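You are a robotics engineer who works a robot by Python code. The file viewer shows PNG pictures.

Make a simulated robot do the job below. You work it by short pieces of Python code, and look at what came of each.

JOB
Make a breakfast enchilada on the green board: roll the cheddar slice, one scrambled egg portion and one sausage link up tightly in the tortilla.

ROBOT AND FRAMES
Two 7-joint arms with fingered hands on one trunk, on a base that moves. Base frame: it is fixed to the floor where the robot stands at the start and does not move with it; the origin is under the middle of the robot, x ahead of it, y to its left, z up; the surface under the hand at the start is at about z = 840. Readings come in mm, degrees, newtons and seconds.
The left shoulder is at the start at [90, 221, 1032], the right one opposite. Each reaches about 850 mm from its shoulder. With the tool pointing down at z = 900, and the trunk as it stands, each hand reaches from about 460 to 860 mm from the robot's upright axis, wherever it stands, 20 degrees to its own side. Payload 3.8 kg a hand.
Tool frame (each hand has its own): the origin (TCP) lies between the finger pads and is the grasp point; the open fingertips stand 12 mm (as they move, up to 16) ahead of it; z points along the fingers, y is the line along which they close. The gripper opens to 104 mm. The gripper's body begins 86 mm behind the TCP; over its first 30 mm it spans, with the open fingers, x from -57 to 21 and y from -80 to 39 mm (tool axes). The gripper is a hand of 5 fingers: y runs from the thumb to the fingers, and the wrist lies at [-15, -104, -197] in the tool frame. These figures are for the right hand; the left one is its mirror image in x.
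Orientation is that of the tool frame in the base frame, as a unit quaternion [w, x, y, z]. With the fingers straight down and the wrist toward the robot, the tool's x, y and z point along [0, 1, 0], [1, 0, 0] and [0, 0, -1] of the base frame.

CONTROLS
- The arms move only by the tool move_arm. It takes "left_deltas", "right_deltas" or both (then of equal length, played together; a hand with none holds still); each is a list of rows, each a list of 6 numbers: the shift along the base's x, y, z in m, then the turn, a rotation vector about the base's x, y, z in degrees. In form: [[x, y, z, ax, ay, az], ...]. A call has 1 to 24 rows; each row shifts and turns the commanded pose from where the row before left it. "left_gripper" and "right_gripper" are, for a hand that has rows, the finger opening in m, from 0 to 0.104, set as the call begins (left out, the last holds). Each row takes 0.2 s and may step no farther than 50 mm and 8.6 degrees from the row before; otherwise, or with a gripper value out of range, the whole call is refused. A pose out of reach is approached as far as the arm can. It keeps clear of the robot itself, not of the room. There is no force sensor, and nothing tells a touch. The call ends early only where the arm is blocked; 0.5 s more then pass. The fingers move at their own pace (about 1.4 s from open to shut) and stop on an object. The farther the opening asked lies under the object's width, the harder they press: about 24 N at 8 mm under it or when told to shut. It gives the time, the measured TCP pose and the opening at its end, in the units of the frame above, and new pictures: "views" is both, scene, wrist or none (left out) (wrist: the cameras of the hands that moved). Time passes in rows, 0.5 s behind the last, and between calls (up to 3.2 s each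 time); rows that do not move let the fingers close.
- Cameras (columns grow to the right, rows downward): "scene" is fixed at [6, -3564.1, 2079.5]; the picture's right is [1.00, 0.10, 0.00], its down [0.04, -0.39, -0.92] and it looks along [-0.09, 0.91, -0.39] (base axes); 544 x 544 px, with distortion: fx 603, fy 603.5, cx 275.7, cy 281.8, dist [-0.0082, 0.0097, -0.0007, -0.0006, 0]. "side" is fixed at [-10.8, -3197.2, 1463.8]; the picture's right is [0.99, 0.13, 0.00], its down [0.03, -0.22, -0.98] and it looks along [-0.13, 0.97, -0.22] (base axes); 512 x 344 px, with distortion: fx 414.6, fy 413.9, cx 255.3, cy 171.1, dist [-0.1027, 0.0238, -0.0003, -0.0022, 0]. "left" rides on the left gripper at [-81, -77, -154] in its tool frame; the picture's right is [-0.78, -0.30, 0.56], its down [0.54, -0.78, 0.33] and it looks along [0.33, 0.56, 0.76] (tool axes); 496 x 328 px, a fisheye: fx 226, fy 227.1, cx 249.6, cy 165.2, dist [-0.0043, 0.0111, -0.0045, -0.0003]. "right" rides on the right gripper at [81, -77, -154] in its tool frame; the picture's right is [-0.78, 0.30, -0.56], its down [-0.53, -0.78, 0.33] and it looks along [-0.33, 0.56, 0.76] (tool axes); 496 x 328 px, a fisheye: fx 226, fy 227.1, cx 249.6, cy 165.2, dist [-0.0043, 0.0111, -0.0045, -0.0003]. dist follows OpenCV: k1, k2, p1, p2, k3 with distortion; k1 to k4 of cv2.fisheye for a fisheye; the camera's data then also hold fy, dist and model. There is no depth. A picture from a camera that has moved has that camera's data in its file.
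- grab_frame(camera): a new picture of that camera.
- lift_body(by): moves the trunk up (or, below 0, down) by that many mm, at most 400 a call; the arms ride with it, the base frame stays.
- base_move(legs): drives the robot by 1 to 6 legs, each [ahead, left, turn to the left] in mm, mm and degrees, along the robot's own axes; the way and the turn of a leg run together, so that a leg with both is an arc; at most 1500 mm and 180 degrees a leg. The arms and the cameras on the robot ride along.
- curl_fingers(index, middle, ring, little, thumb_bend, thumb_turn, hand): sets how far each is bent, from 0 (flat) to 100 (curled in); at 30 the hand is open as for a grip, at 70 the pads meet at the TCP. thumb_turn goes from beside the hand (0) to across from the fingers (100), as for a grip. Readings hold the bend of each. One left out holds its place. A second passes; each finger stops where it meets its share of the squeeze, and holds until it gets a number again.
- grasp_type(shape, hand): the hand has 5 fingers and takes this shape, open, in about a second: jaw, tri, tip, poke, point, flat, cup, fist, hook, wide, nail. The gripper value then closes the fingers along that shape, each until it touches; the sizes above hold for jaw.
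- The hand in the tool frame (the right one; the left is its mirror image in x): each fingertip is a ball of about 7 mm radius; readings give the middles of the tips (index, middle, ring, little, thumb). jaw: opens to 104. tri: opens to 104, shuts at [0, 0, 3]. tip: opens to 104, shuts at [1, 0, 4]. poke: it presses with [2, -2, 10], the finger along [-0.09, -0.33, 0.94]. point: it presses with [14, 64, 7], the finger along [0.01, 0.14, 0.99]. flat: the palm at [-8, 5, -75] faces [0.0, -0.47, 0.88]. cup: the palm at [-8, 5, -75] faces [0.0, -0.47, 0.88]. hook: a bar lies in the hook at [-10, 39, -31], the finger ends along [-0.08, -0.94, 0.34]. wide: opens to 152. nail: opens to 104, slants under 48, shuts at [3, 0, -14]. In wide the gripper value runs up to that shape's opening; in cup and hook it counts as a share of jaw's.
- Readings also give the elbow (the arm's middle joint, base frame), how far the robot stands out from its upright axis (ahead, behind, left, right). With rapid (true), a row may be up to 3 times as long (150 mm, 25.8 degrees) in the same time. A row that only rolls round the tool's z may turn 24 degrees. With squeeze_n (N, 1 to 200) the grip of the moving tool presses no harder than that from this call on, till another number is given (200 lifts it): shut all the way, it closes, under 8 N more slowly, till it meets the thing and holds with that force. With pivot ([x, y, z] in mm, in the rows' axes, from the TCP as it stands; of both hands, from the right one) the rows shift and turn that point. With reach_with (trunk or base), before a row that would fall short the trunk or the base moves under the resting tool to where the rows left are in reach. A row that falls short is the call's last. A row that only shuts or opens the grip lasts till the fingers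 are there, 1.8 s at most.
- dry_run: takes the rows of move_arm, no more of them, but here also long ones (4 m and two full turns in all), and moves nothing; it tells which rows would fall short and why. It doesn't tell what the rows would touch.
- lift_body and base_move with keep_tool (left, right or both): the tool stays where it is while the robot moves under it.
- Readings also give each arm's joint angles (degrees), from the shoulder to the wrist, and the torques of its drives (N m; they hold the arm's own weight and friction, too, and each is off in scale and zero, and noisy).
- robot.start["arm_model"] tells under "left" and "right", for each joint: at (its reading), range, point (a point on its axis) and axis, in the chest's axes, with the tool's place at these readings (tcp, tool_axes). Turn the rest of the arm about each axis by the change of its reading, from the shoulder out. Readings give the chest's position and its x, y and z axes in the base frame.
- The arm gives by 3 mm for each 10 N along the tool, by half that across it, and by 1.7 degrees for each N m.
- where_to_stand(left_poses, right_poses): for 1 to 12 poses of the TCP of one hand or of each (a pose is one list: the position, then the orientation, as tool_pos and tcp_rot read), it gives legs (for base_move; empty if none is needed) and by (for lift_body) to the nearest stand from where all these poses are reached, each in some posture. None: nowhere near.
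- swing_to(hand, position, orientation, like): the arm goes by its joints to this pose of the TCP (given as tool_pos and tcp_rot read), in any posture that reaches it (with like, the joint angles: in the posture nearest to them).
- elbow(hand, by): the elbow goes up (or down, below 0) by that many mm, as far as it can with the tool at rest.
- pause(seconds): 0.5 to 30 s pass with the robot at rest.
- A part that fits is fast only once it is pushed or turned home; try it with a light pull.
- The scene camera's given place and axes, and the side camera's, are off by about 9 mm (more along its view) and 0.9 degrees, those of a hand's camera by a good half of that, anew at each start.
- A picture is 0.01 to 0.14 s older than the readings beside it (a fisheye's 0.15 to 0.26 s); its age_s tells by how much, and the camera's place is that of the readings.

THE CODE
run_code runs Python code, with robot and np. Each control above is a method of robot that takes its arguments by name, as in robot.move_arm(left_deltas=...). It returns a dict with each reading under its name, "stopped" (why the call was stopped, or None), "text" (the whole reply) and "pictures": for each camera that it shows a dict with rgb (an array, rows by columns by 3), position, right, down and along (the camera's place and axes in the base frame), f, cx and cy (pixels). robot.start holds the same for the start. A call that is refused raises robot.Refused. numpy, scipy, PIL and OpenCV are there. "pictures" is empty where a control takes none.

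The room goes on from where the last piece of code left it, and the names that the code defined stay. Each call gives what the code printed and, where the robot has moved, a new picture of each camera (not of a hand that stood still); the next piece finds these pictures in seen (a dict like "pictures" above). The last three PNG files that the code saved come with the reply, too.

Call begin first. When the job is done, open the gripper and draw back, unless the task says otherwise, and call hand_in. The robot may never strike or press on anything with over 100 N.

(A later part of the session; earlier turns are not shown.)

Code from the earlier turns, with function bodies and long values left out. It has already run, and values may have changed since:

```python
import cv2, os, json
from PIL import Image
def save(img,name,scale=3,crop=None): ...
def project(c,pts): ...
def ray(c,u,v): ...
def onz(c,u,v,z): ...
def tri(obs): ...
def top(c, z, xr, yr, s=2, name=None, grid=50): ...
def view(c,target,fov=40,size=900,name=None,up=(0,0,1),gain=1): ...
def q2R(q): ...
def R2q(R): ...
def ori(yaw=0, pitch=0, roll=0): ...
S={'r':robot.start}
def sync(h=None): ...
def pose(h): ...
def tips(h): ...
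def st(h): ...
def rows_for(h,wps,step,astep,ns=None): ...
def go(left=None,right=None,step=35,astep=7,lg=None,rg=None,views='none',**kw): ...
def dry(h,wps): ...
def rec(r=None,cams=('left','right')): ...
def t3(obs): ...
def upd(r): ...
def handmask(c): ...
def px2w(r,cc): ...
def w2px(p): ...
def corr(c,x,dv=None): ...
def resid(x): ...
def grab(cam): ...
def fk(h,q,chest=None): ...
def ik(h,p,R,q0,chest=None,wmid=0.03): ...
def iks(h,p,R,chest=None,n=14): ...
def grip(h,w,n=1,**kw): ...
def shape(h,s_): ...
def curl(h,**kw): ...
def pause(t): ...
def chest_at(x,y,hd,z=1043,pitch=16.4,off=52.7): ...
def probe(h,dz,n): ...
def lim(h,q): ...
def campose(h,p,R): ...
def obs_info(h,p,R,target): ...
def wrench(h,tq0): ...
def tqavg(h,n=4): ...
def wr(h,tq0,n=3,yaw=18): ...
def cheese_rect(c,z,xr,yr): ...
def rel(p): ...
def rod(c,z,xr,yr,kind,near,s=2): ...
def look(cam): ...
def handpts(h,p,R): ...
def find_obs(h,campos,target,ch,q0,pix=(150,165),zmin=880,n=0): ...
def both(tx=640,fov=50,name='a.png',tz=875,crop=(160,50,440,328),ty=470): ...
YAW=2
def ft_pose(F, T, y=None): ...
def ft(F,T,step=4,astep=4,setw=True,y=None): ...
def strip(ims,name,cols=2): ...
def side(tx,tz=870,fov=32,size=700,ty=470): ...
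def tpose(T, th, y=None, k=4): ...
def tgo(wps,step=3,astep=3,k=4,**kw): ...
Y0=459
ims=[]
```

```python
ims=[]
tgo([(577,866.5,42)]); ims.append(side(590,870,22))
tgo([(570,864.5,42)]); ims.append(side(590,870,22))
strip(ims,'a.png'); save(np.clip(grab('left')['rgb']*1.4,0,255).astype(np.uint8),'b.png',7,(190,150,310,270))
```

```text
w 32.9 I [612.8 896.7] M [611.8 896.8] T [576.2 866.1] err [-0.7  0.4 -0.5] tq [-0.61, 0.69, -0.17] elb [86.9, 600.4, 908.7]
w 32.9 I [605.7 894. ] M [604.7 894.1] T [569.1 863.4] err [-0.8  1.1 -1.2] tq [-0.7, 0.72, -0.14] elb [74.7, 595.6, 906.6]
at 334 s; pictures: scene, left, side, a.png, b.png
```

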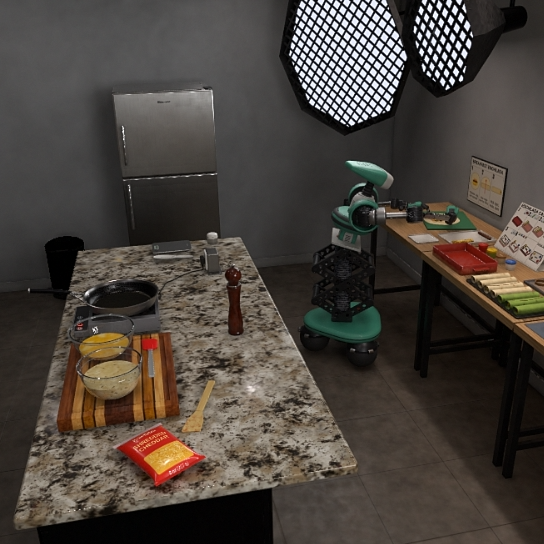

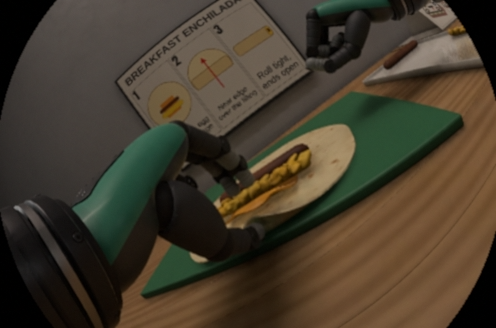

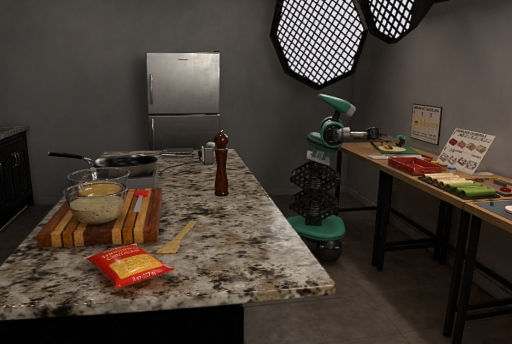

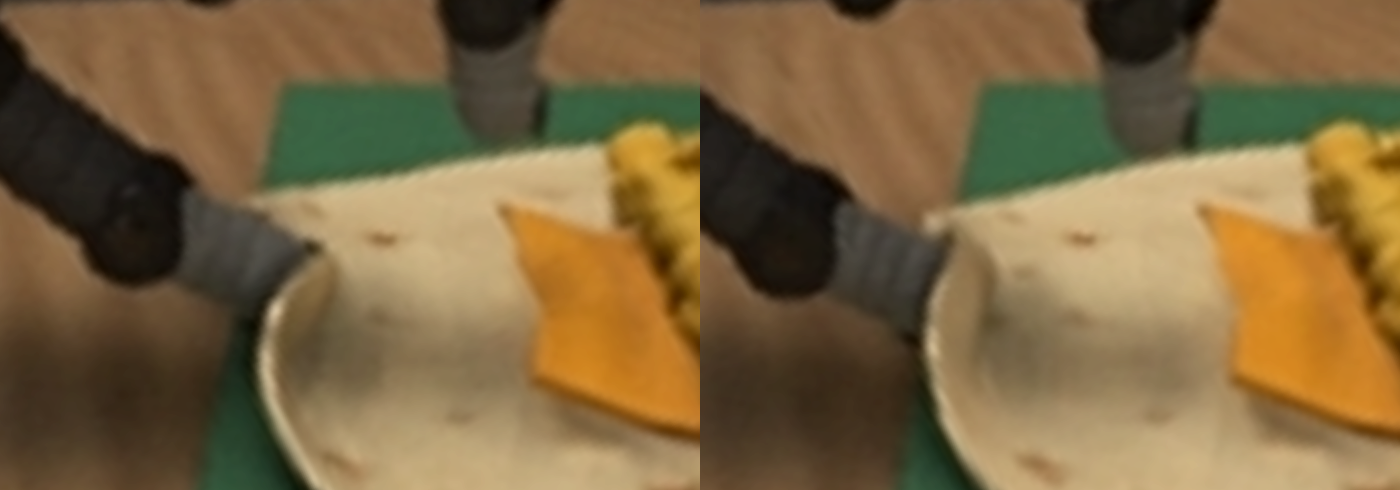

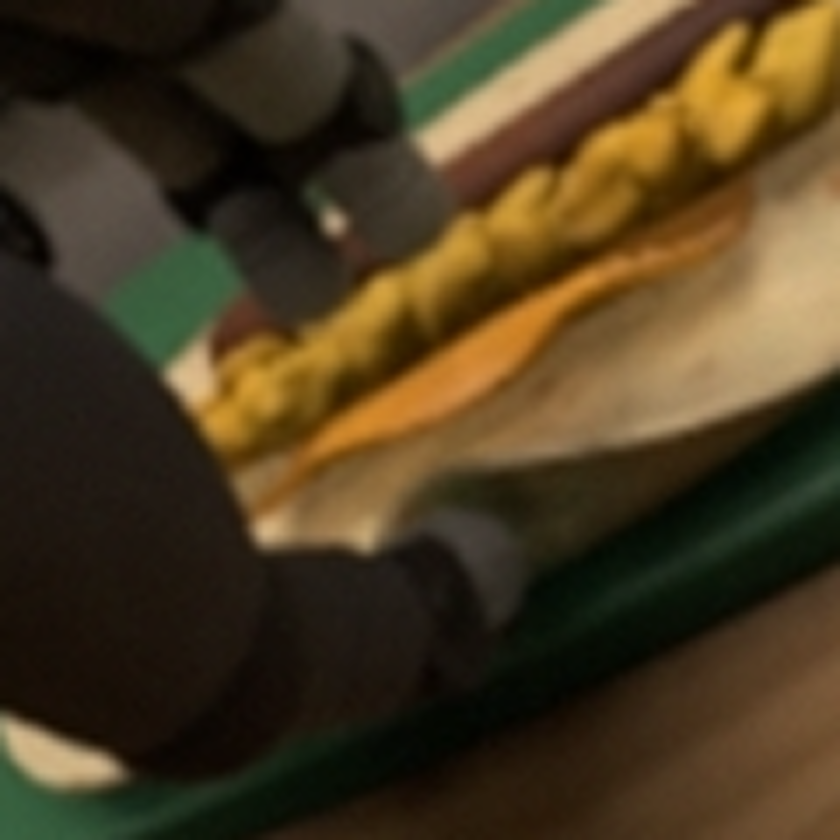

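```python
ims=[]
tgo([(578,864.5,43)]); ims.append(side(590,870,22))
tgo([(586,864.5,44)]); ims.append(side(590,870,22))
tgo([(577,864,44)]); ims.append(side(590,870,22))
strip(ims,'a.png'); save(np.clip(grab('left')['rgb']*1.4,0,255).astype(np.uint8),'b.png',7,(190,150,310,270))
```

```text
w 32.8 I [611.9 895.6] M [611.  895.8] T [575.8 864.6] err [-2.1  1.3 -0.1] tq [-0.75, 0.74, -0.07] elb [83.9, 595.6, 902.0]
w 32.4 I [620.  895.1] M [619.  895.2] T [585.6 864.4] err [-1.5  3.2 -1.2] tq [-0.75, 0.71, -0.11] elb [90.1, 596.0, 899.2]
w 32.4 I [611.9 895.8] M [611. 896.] T [576.7 863.8] err [-0.1  1.  -0.3] tq [-0.61, 0.59, -0.07] elb [78.3, 591.4, 899.1]
at 339 s; pictures: scene, left, side, a.png, b.png
```

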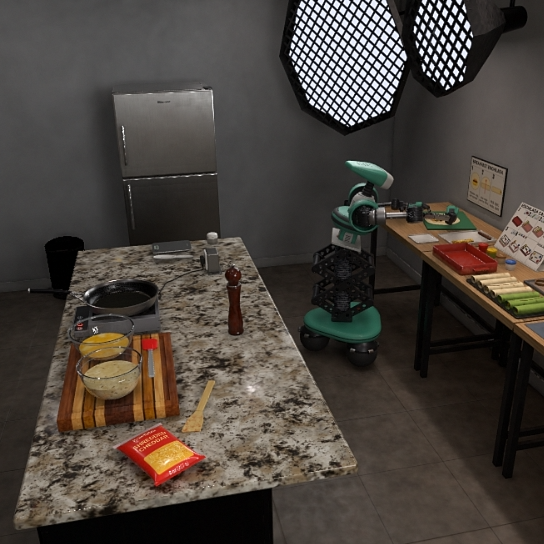

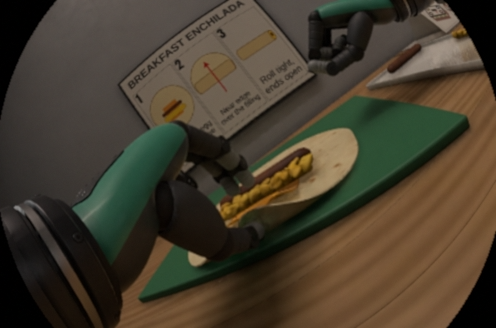

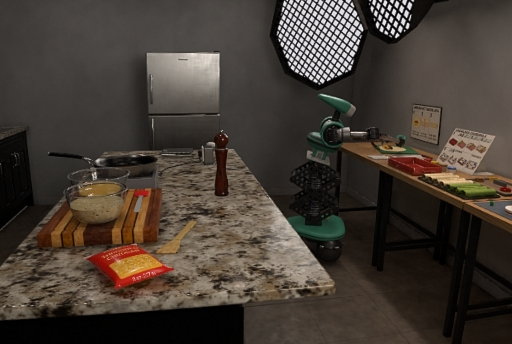

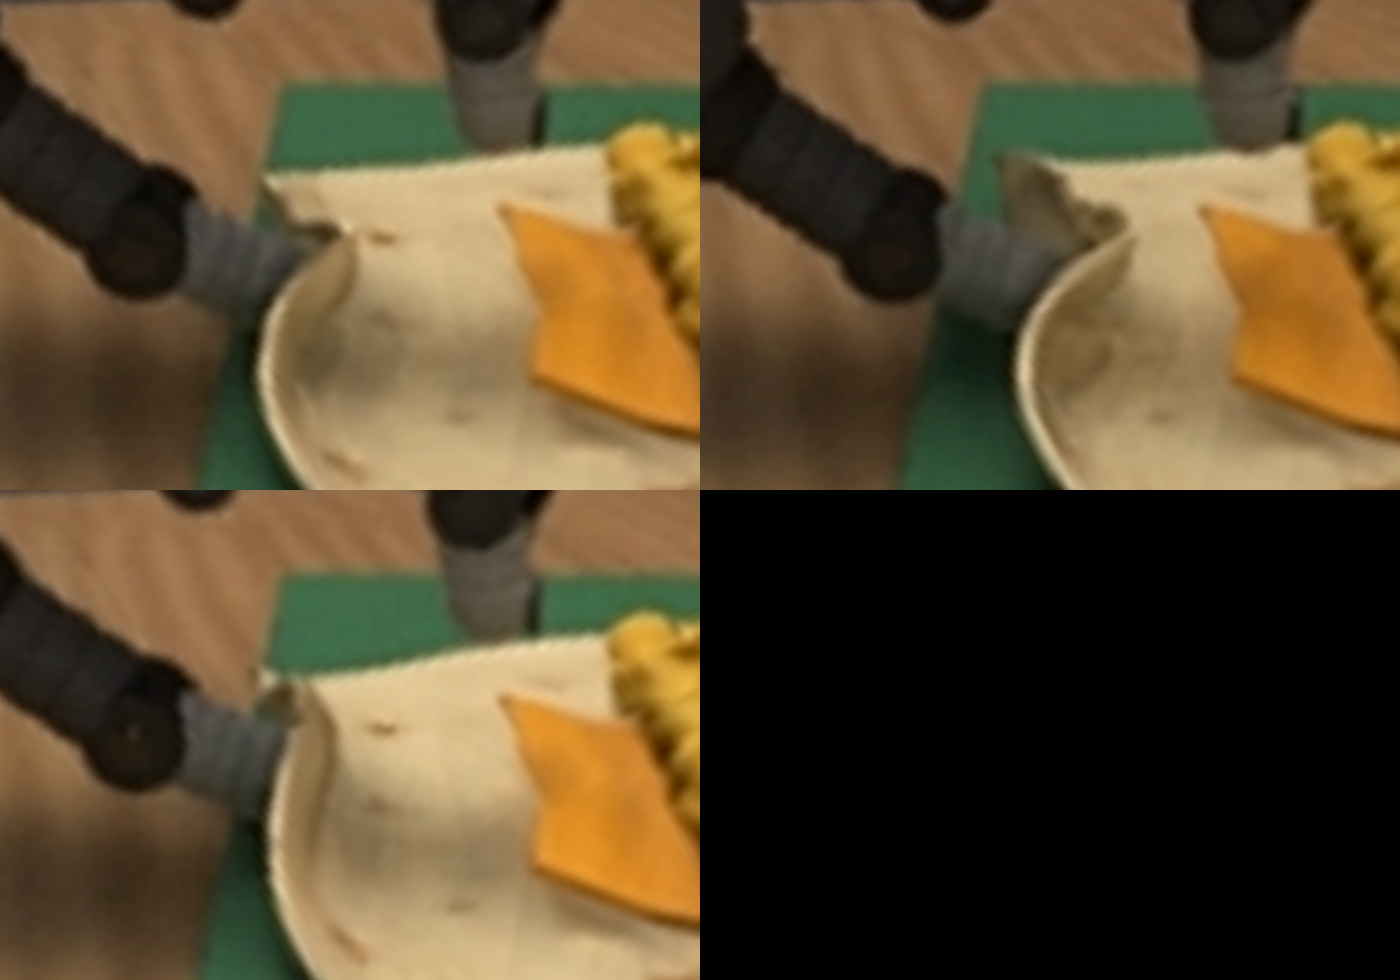

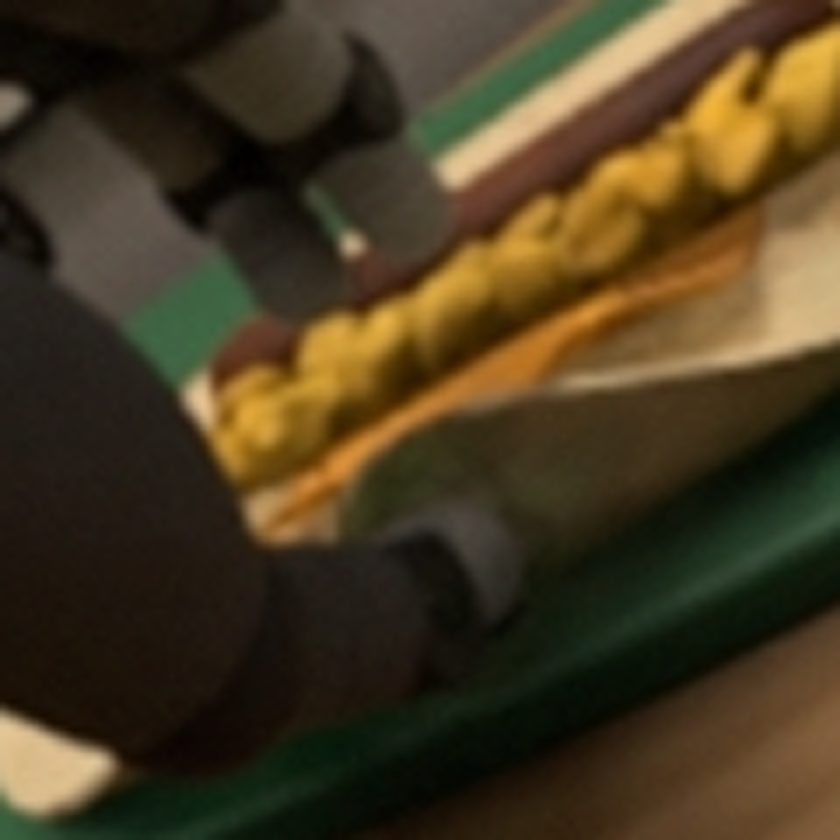

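```python
ims=[]
tgo([(578,866,20)]); ims.append(side(590,870,22))
def close_thumb_fixed(w,T,th,**kw):
    R=ori(YAW,th); p=np.array([T[0],Y0,T[1]])-R.apply([0,-(w/2+7.3),2.5]); go(left=(p,R),lg=w,step=20,**kw)
close_thumb_fixed(20,(578,866),20); close_thumb_fixed(10,(578,866),20); ims.append(side(590,870,22))
print(tips('left')[[0,1,4]])
strip(ims,'a.png'); save(np.clip(grab('left')['rgb']*1.4,0,255).astype(np.uint8),'b.png',7,(190,150,310,270))
```

```text
w 32.4 I [621.3 882. ] M [620.4 882.3] T [575.5 867.4] err [-1.8  2.5  0.5] tq [-0.79, 0.8, -0.02] elb [150.3, 636.3, 987.8]
[[600.  452.  871.9]
 [599.3 469.7 871.4]
 [575.7 460.7 864.4]]
at 344 s; pictures: scene, left, side, a.png, b.png
```

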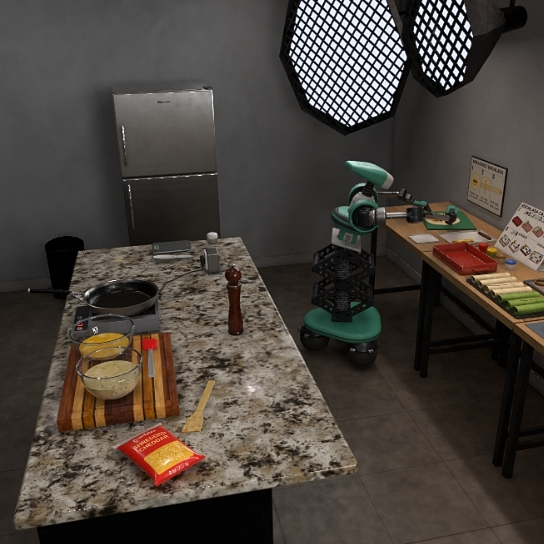

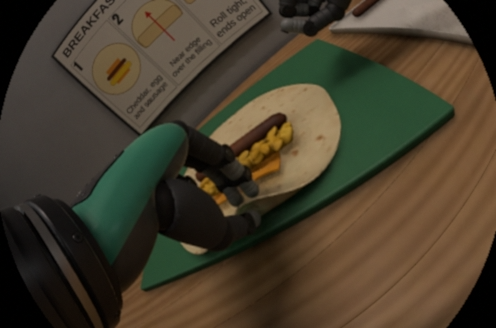

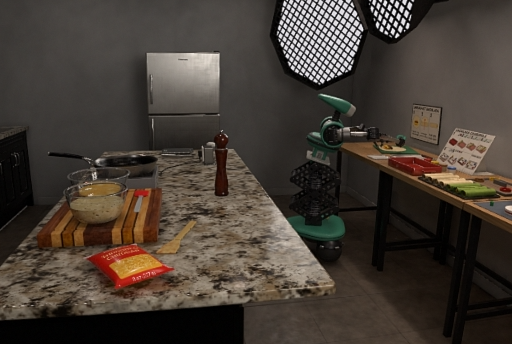

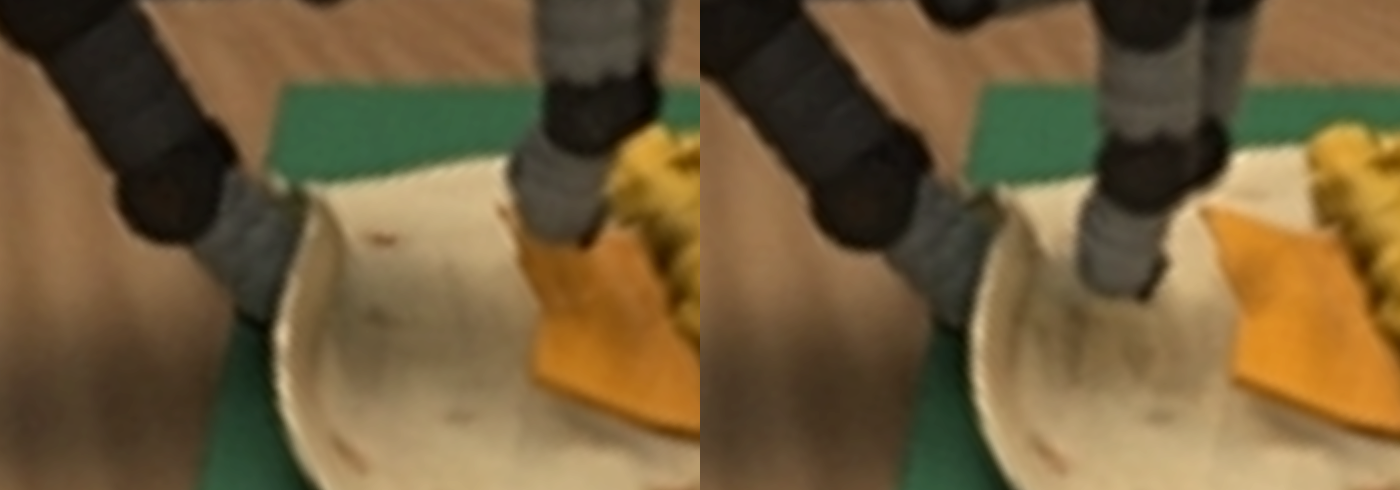

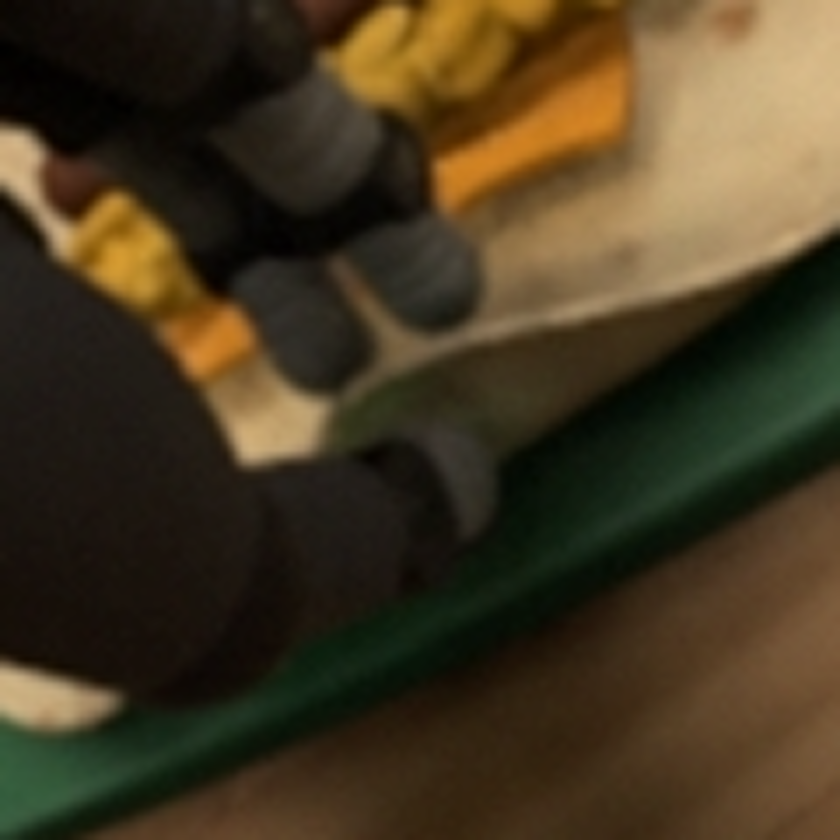

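```python
R=ori(YAW,20); p=np.array([584.5,Y0,869.5])-R.apply([0,0,3])
go(left=(p,R),lg=0,squeeze_n=4); pause(1.5); st('left'); print(S['r']['left_fingertips'])
def pgo(wps,step=5,astep=4,**kw):
    W=[]
    for w in wps:
        R=ori(YAW,w[2]); W.append((np.array([w[0],Y0 if len(w)<4 else w[3],w[1]])-R.apply([0,0,3]),R))
    go(left=W,step=step,astep=astep,**kw); st('left'); print(S['r']['left_joint angles'],S['r']['left_elbow'])
ims=[side(620,885,34)]
pgo([(590,885,15),(605,903,5)]); ims.append(side(620,885,34))
pgo([(625,913,-8)]); ims.append(side(620,885,34))
strip(ims,'a.png'); save(np.clip(grab('left')['rgb']*1.3,0,255).astype(np.uint8),'b.png',4,(160,70,420,328))
```

```text
left pos [583.4 460.1 871.7] err [-0.1  1.1 -0.6] rerr [-0.1  0.5 -0.1] w 0.3 bend [69.0, 70.0, 100.0, 100.0, 70.0, 100.0]
[[-9.8, 2.5, 4.4], [8.1, 4.1, 5.6], [25.1, -4.7, -62.9], [36.7, -6.6, -66.7], [0.3, -8.9, 4.9]]
left pos [603.9 461.5 906.3] err [-0.8  2.5  0.3] rerr [-0.1  0.1 -0.1] w 0.3 bend [69.0, 70.0, 100.0, 100.0, 70.0, 100.0]
[-19.7, 93.4, 45.2, 122.1, 70.6, -63.3, 42.2] [197.2, 634.7, 1054.3]
left pos [624.9 460.1 915.3] err [-0.5  1.1 -0.7] rerr [-0.   0.3 -0.1] w 0.3 bend [69.0, 70.0, 100.0, 100.0, 70.0, 100.0]
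[-22.9, 110.0, 46.0, 105.8, 90.1, -66.5, 35.1] [247.5, 612.1, 1116.6]
at 353 s; pictures: scene, left, side, a.png, b.png
```

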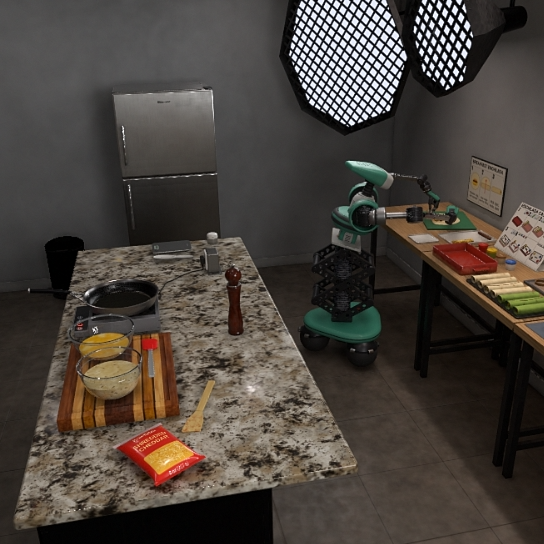

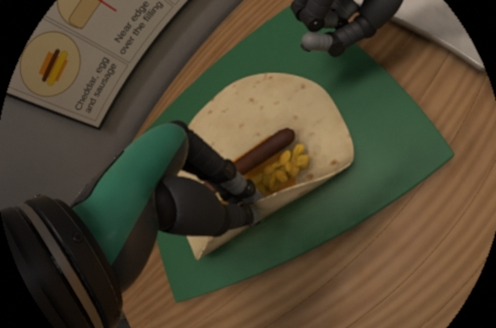

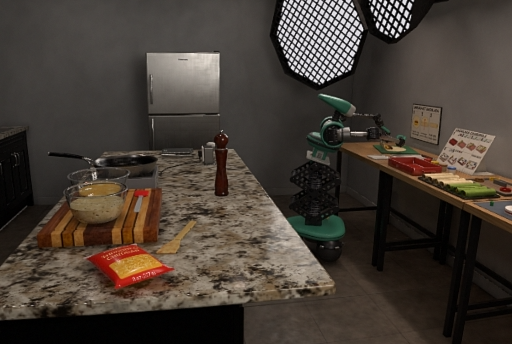

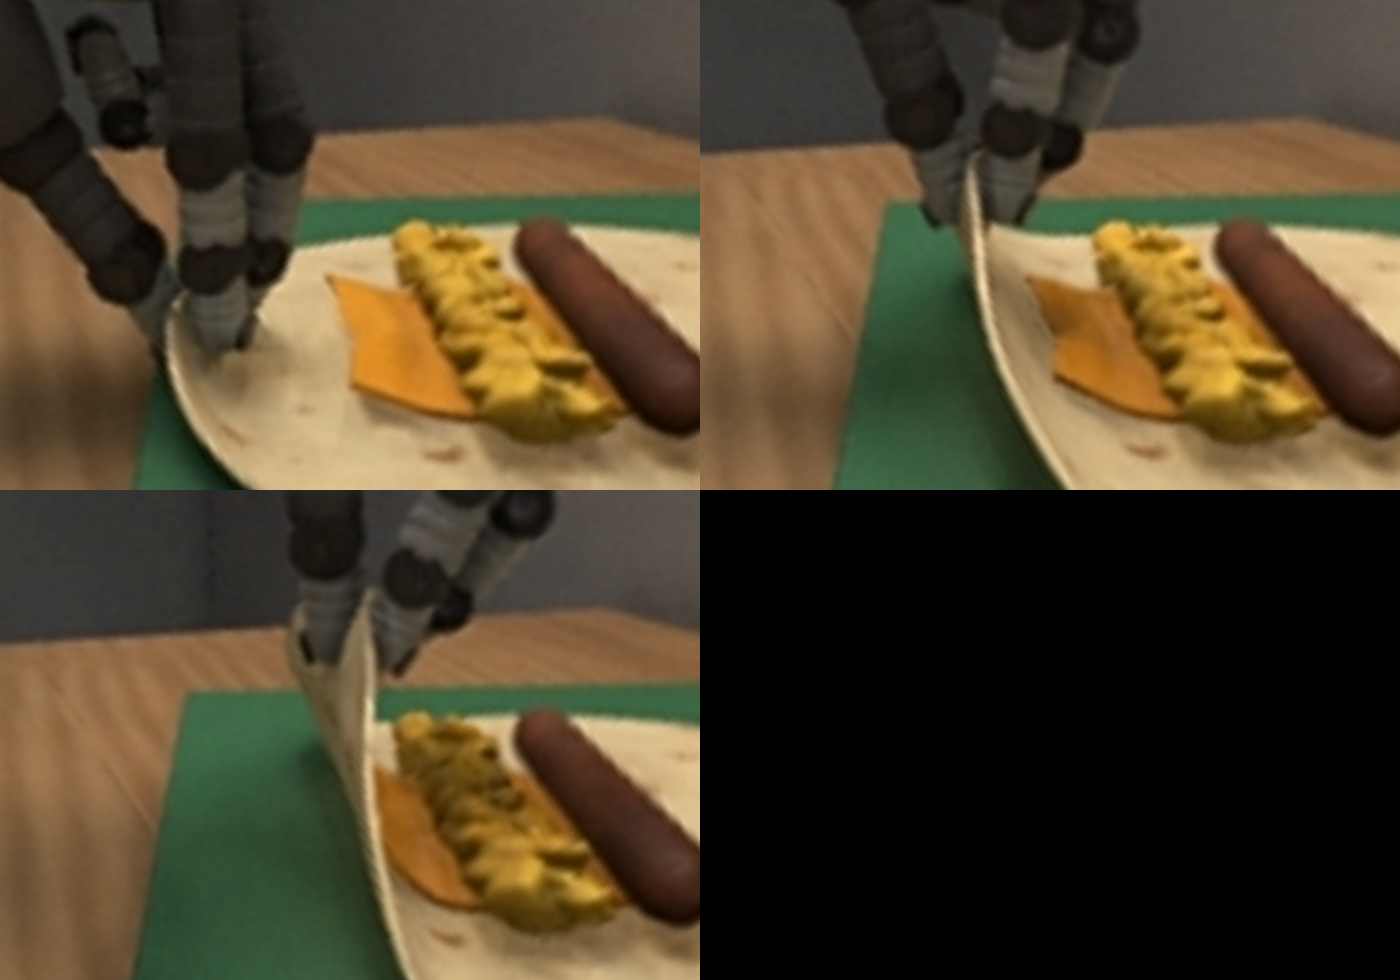

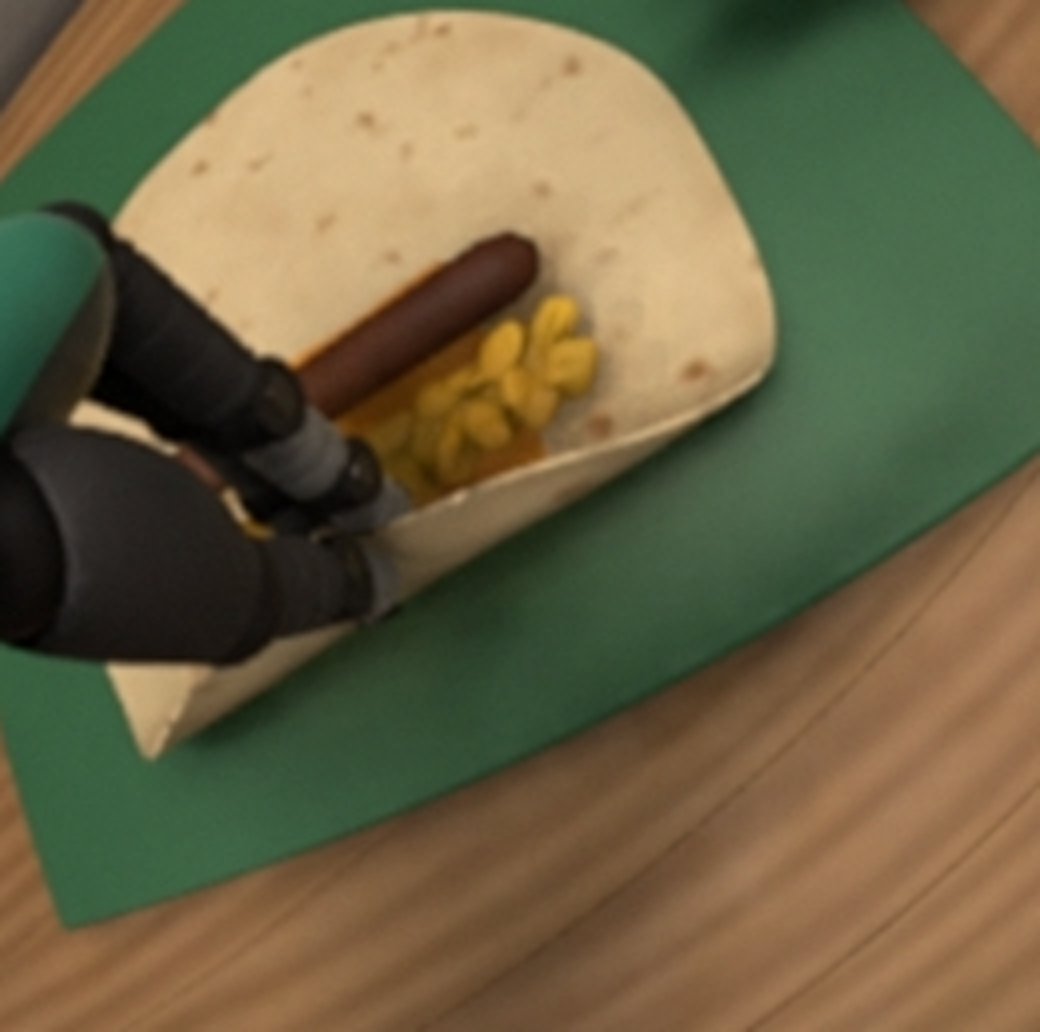

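```python
pgo([(643,910,-15)])
r=upd(robot.base_move(legs=[[70,0,0]],keep_tool='both')); print(r['robot x, y, heading']); st('left'); st('right')
go(right=([765,325,912],ori(80,50)),step=15); print(S['r']['right_joint angles'],S['r']['right_elbow'])
dry('left',[(np.array([690,Y0,895.]),ori(2,-50))])
ims=[side(665,880,36)]
pgo([(668,903,-32)]); ims.append(side(665,880,36))
pgo([(684,893,-45)]); ims.append(side(665,880,36))
strip(ims,'a.png'); save(np.clip(grab('left')['rgb']*1.3,0,255).astype(np.uint8),'b.png',4,(160,70,420,328))
```

```text
left pos [643.2 460.4 910.7] err [-0.6  1.4 -2.2] rerr [-0.2  0.4 -0.1] w 0.3 bend [70.0, 70.0, 100.0, 100.0, 70.0, 100.0]
[-28.2, 118.8, 47.2, 94.7, 99.6, -68.2, 29.6] [285.4, 588.8, 1136.1]
[137.9, 123.0, -0.5]
left pos [643.  459.8 912.4] err [-0.8  0.8 -0.5] rerr [-0.4  0.1 -0.1] w 0.3 bend [70.0, 70.0, 100.0, 100.0, 70.0, 100.0]
right pos [724.6 340.  916.8] err [ 0.3 -1.9 -2.5] rerr [-0.2  0.3  0.1] w 0.0 bend [100.0, 100.0, 100.0, 100.0, 86.0, 85.0]
[111.4, 8.3, -113.7, 61.9, 37.5, 33.2, 62.8] [516.0, -115.4, 1048.8]
every row is in reach
left fingertips at the last pose, as now bent (base frame): [[688.0, 450.0, 890.0], [687.0, 468.0, 888.0], [734.0, 487.0, 939.0], [736.0, 499.0, 943.0], [680.0, 460.0, 898.0]]
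left pos [668.9 458.8 904.4] err [-0.7 -0.3 -1.1] rerr [-0.3 -0.1 -0.3] w 0.3 bend [70.0, 70.0, 100.0, 100.0, 70.0, 100.0]
[-29.6, 123.0, 45.5, 89.1, 110.7, -80.6, 24.6] [370.4, 577.8, 1143.4]
left pos [686.7 459.6 894.3] err [ 0.6  0.5 -0.8] rerr [-0.2 -0.1 -0.1] w 0.3 bend [70.0, 70.0, 100.0, 100.0, 70.0, 100.0]
[-40.8, 135.5, 46.9, 69.1, 120.6, -89.8, 16.0] [427.3, 531.9, 1137.2]
at 362 s; pictures: scene, right, left, side, a.png, b.png
```

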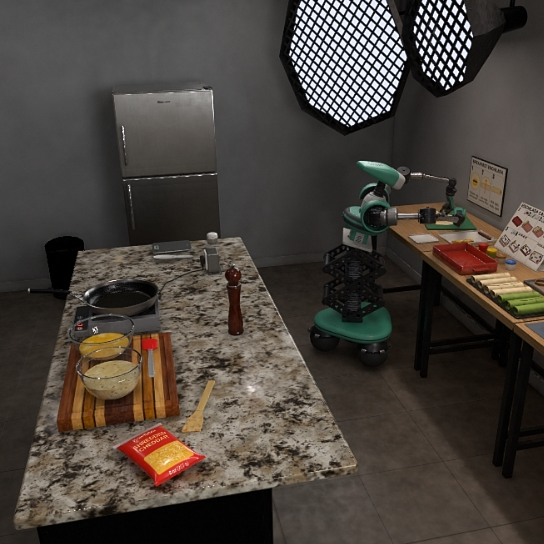

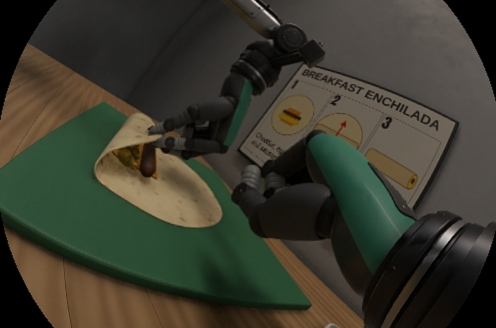

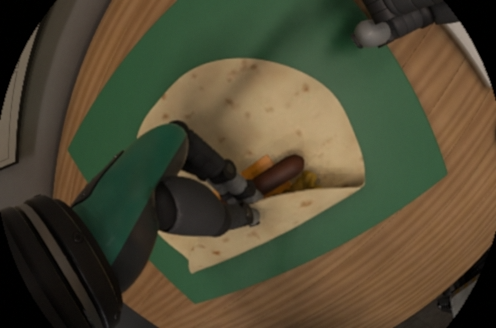

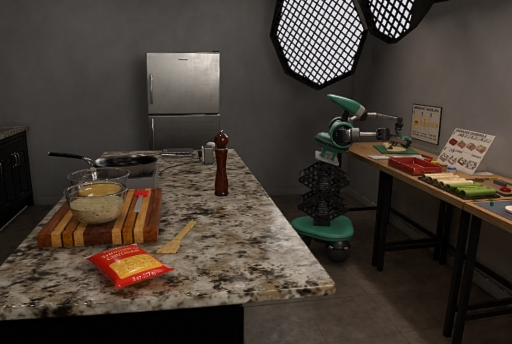

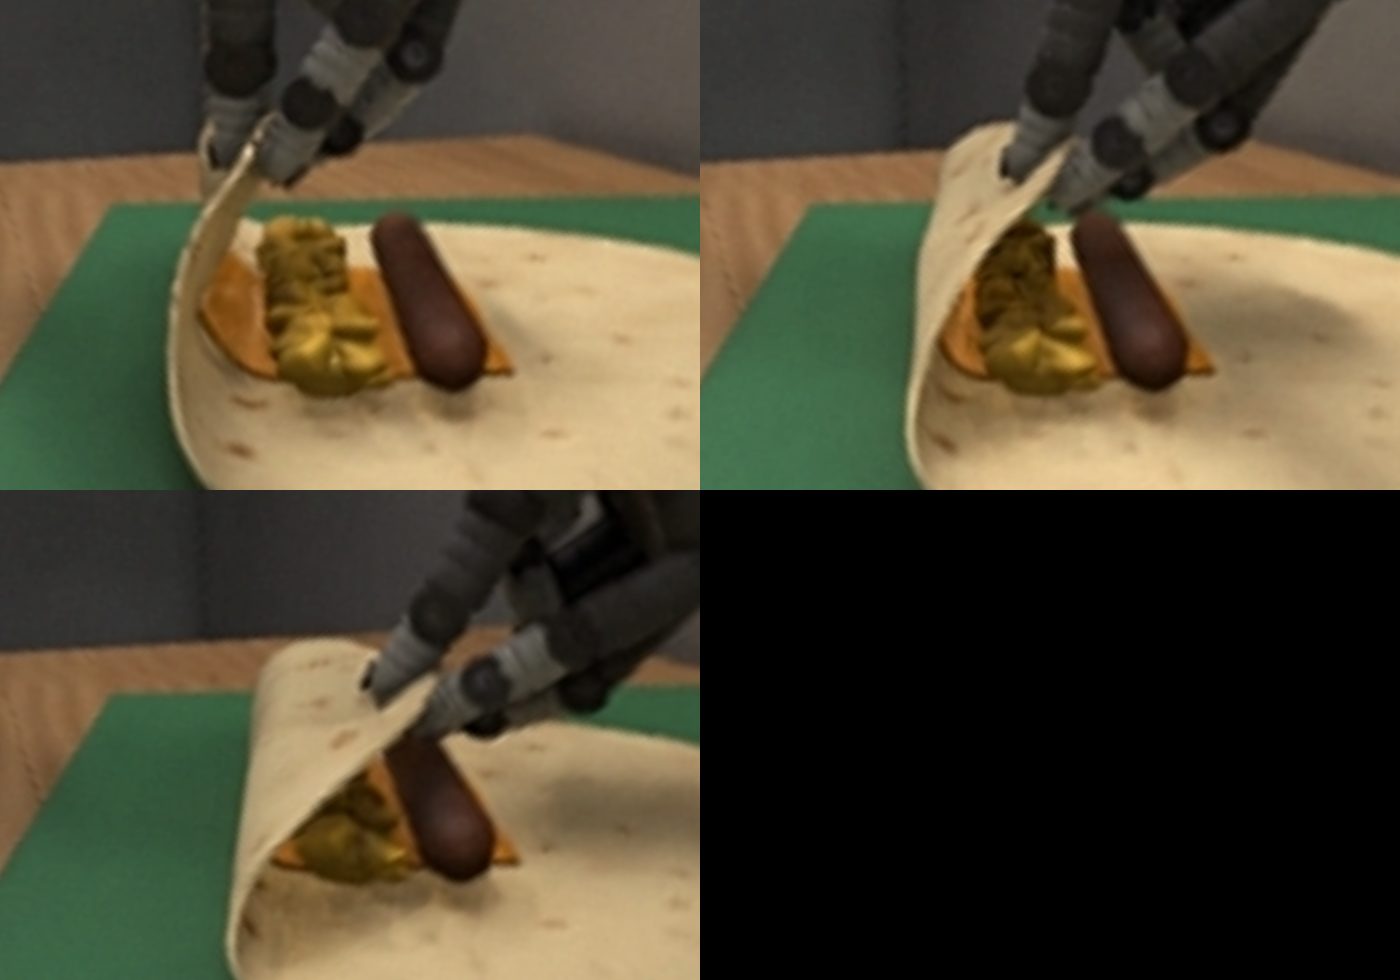

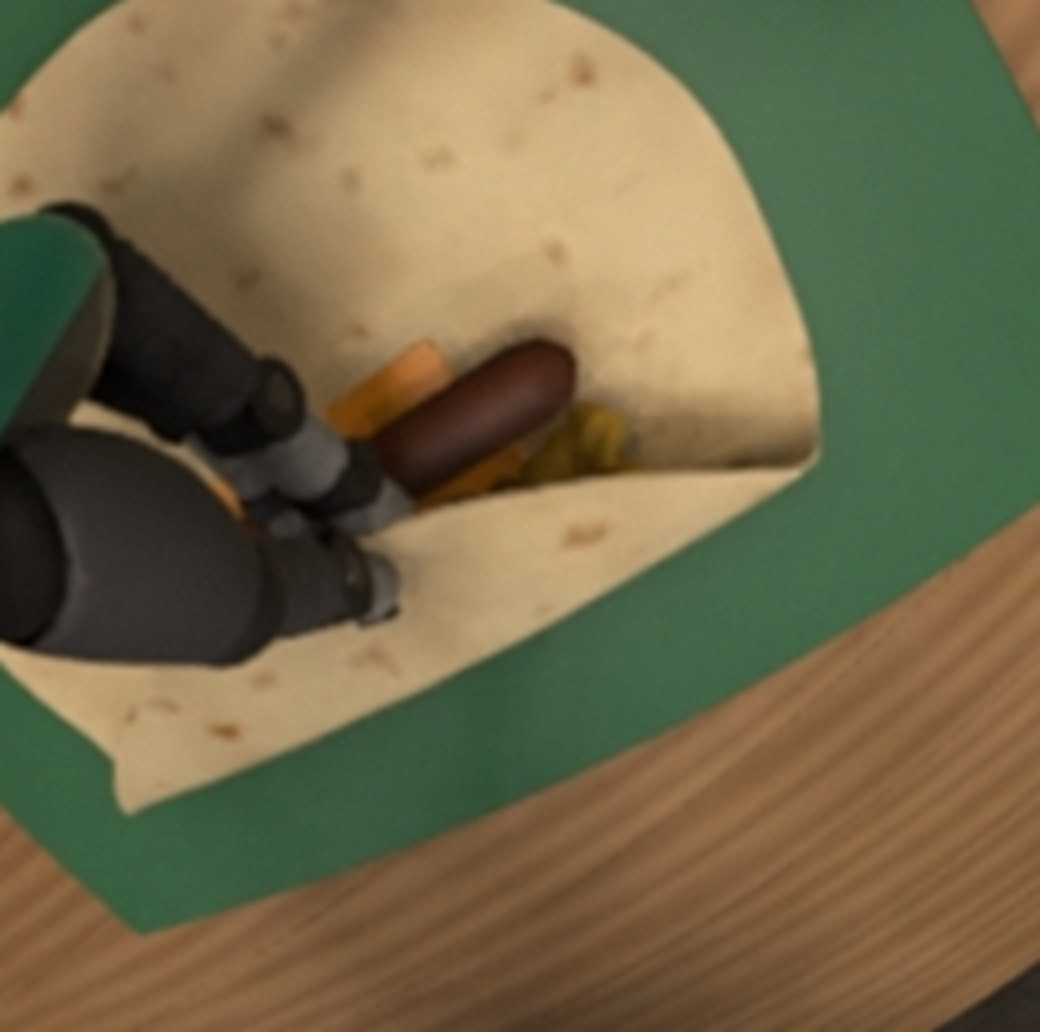

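```python
ims=[]
pgo([(697,891,-45)],step=3); ims.append(side(675,875,30))
pgo([(710,886,-45)],step=3); ims.append(side(675,875,30))
pgo([(722,879,-45)],step=3); ims.append(side(675,875,30))
strip(ims,'a.png'); save(np.clip(grab('left')['rgb']*1.3,0,255).astype(np.uint8),'b.png',4,(160,70,420,328))
```

```text
left pos [697.  460.5 891.6] err [-2.1  1.4 -1.5] rerr [-0.3  0.1 -0.1] w 0.3 bend [70.0, 70.0, 100.0, 100.0, 70.0, 100.0]
[-43.2, 138.0, 47.4, 64.2, 121.5, -90.1, 14.0] [437.9, 521.1, 1135.4]
left pos [710.7 458.9 889. ] err [-1.4 -0.2  0.9] rerr [-0.2 -0.  -0.1] w 0.3 bend [70.0, 70.0, 100.0, 100.0, 70.0, 100.0]
[-45.8, 140.8, 48.0, 59.0, 122.3, -90.3, 12.0] [449.8, 510.6, 1131.1]
left pos [723.1 458.6 884.3] err [-1.  -0.5  3.2] rerr [-0.2 -0.3  0.1] w 0.3 bend [70.0, 71.0, 100.0, 100.0, 70.0, 100.0]
[-48.6, 143.6, 48.7, 53.4, 123.1, -90.6, 9.9] [460.4, 498.5, 1123.3]
at 368 s; pictures: scene, left, side, a.png, b.png
```

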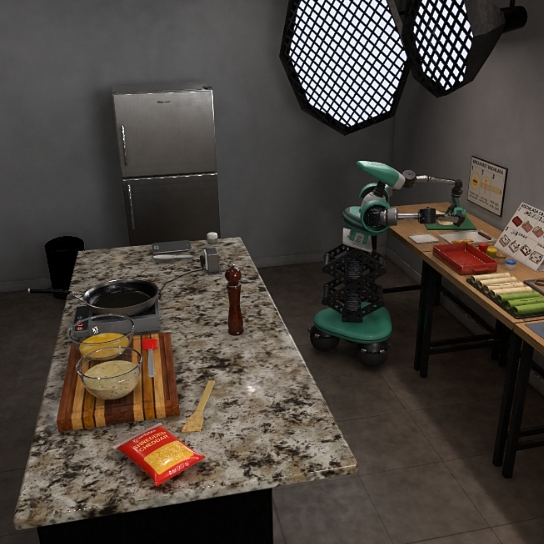

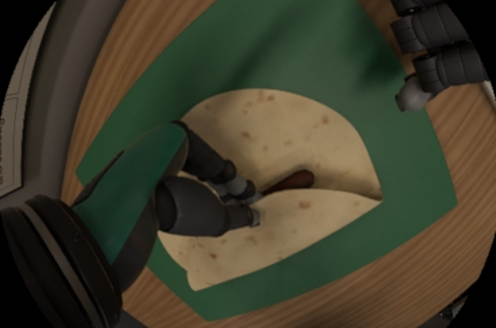

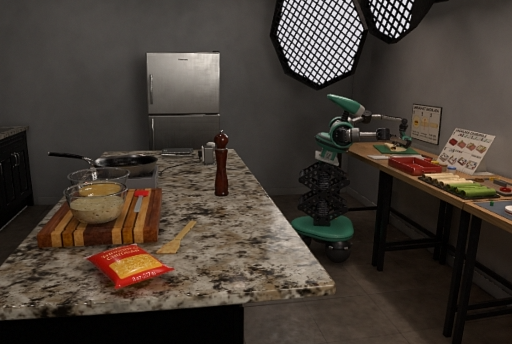

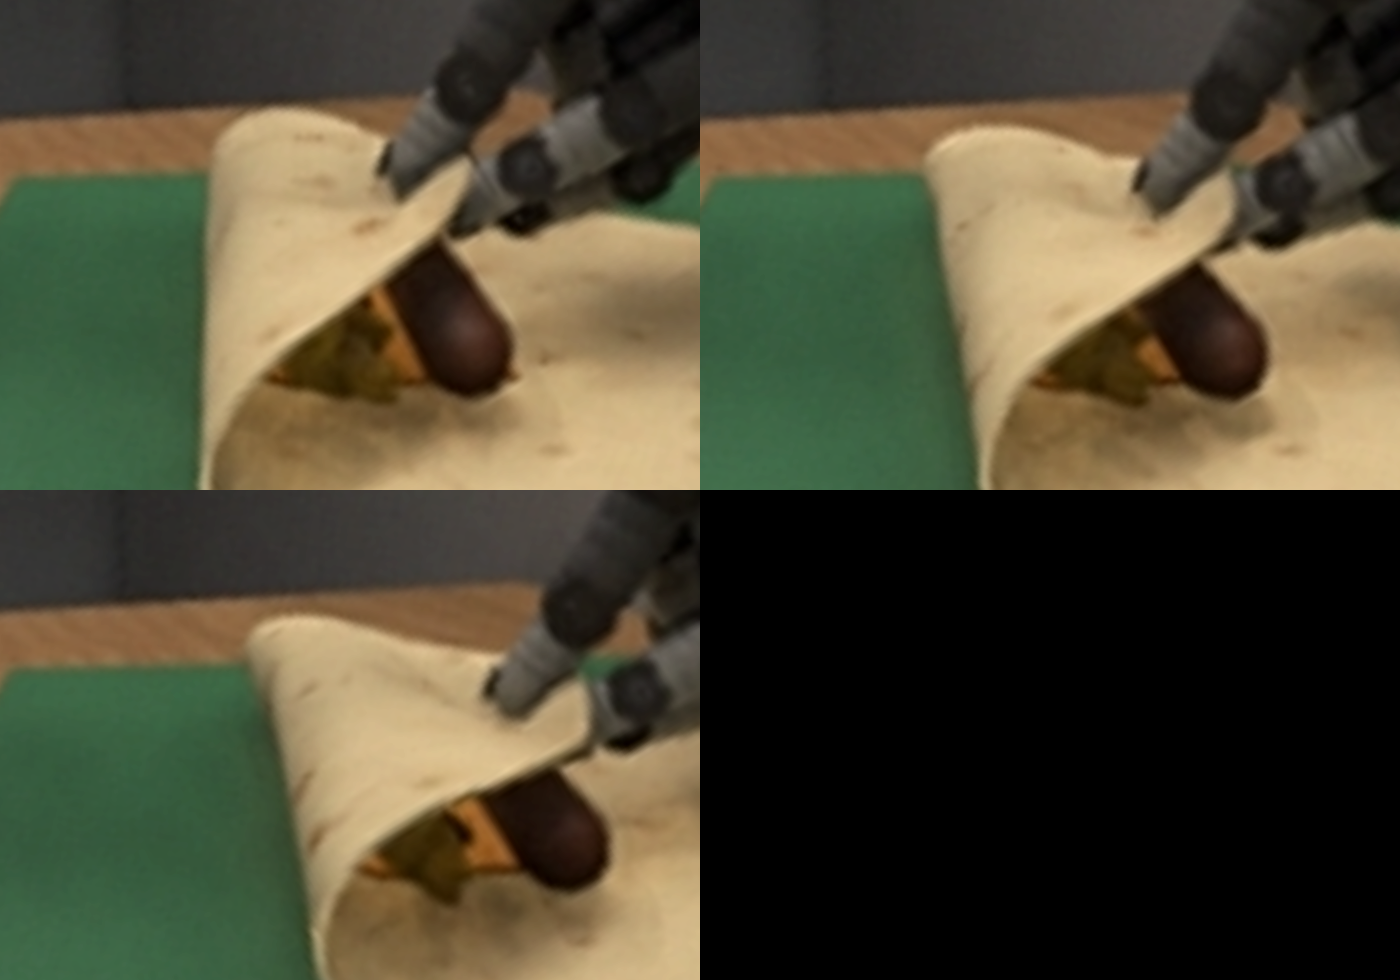

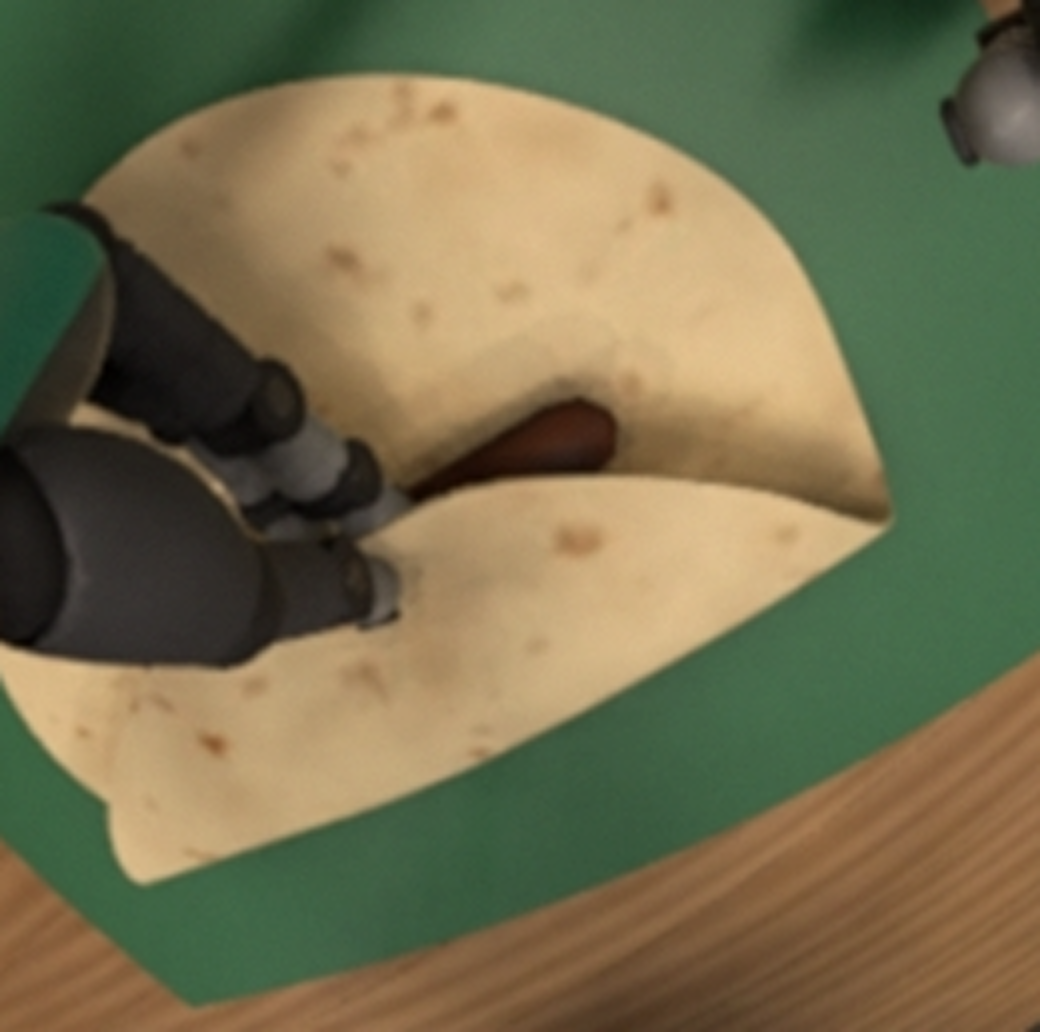

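```python
def vray(c,target,fov,size,u,v,up=(0,0,1)):
    p=np.array(c['position']); a=np.array(target,float)-p; a/=np.linalg.norm(a)
    r=np.cross(a,up); r/=np.linalg.norm(r); dn=np.cross(a,r); k=np.tan(np.radians(fov/2))
    d=a+(2*u/(size-1)-1)*k*r+(2*v/(size-1)-1)*k*dn
    return project(c,p+100*d)
def sect(c,y,xr=(600,820),zr=(835,935),s=5,name=None,gain=1.4):
    # image mapped on the vertical plane at this y
    X,Z=np.meshgrid(np.arange(xr[0],xr[1],1/s),np.arange(zr[1],zr[0],-1/s))
    uv=project(c,np.stack([X,np.full_like(X,y),Z],-1)).astype(np.float32)
    im=cv2.remap(np.array(c['rgb']),uv[...,0],uv[...,1],cv2.INTER_CUBIC); im=np.clip(im*gain,0,255).astype(np.uint8); ov=im.copy()
    for x in range(int(np.ceil(xr[0]/20)*20),xr[1],20):
        k=int((x-xr[0])*s); cv2.line(ov,(k,0),(k,im.shape[0]),(0,255,255),1)
        for q in(im,ov): cv2.putText(q,str(x),(k+2,12),0,0.45,(255,255,255),1)
    for z in range(int(np.ceil(zr[0]/20)*20),zr[1],20):
        k=int((zr[1]-z)*s); cv2.line(ov,(0,k),(im.shape[1],k),(0,255,255),1)
        for q in(im,ov): cv2.putText(q,str(z),(2,k-2),0,0.45,(255,255,255),1)
    im=cv2.addWeighted(im,0.75,ov,0.25,0)
    if name: Image.fromarray(im).save(name)
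    return im
cl=look('left'); cr=grab('right')
top(cl,853,(560,900),(300,650),2.6,'a.png',25)
strip([sect(cr,408),sect(cr,460)],'b.png',1)
print(tips('left')[[0,1,4]],S['r']['left_joint torques'])
```

```text
[[722.4 449.2 880.5]
 [719.9 466.8 880.3]
 [712.2 459.5 887.6]] [9.94, 2.05, 5.33, -2.42, -0.49, 0.07, -0.17]
at 369 s; pictures: scene, side, a.png, b.png
```

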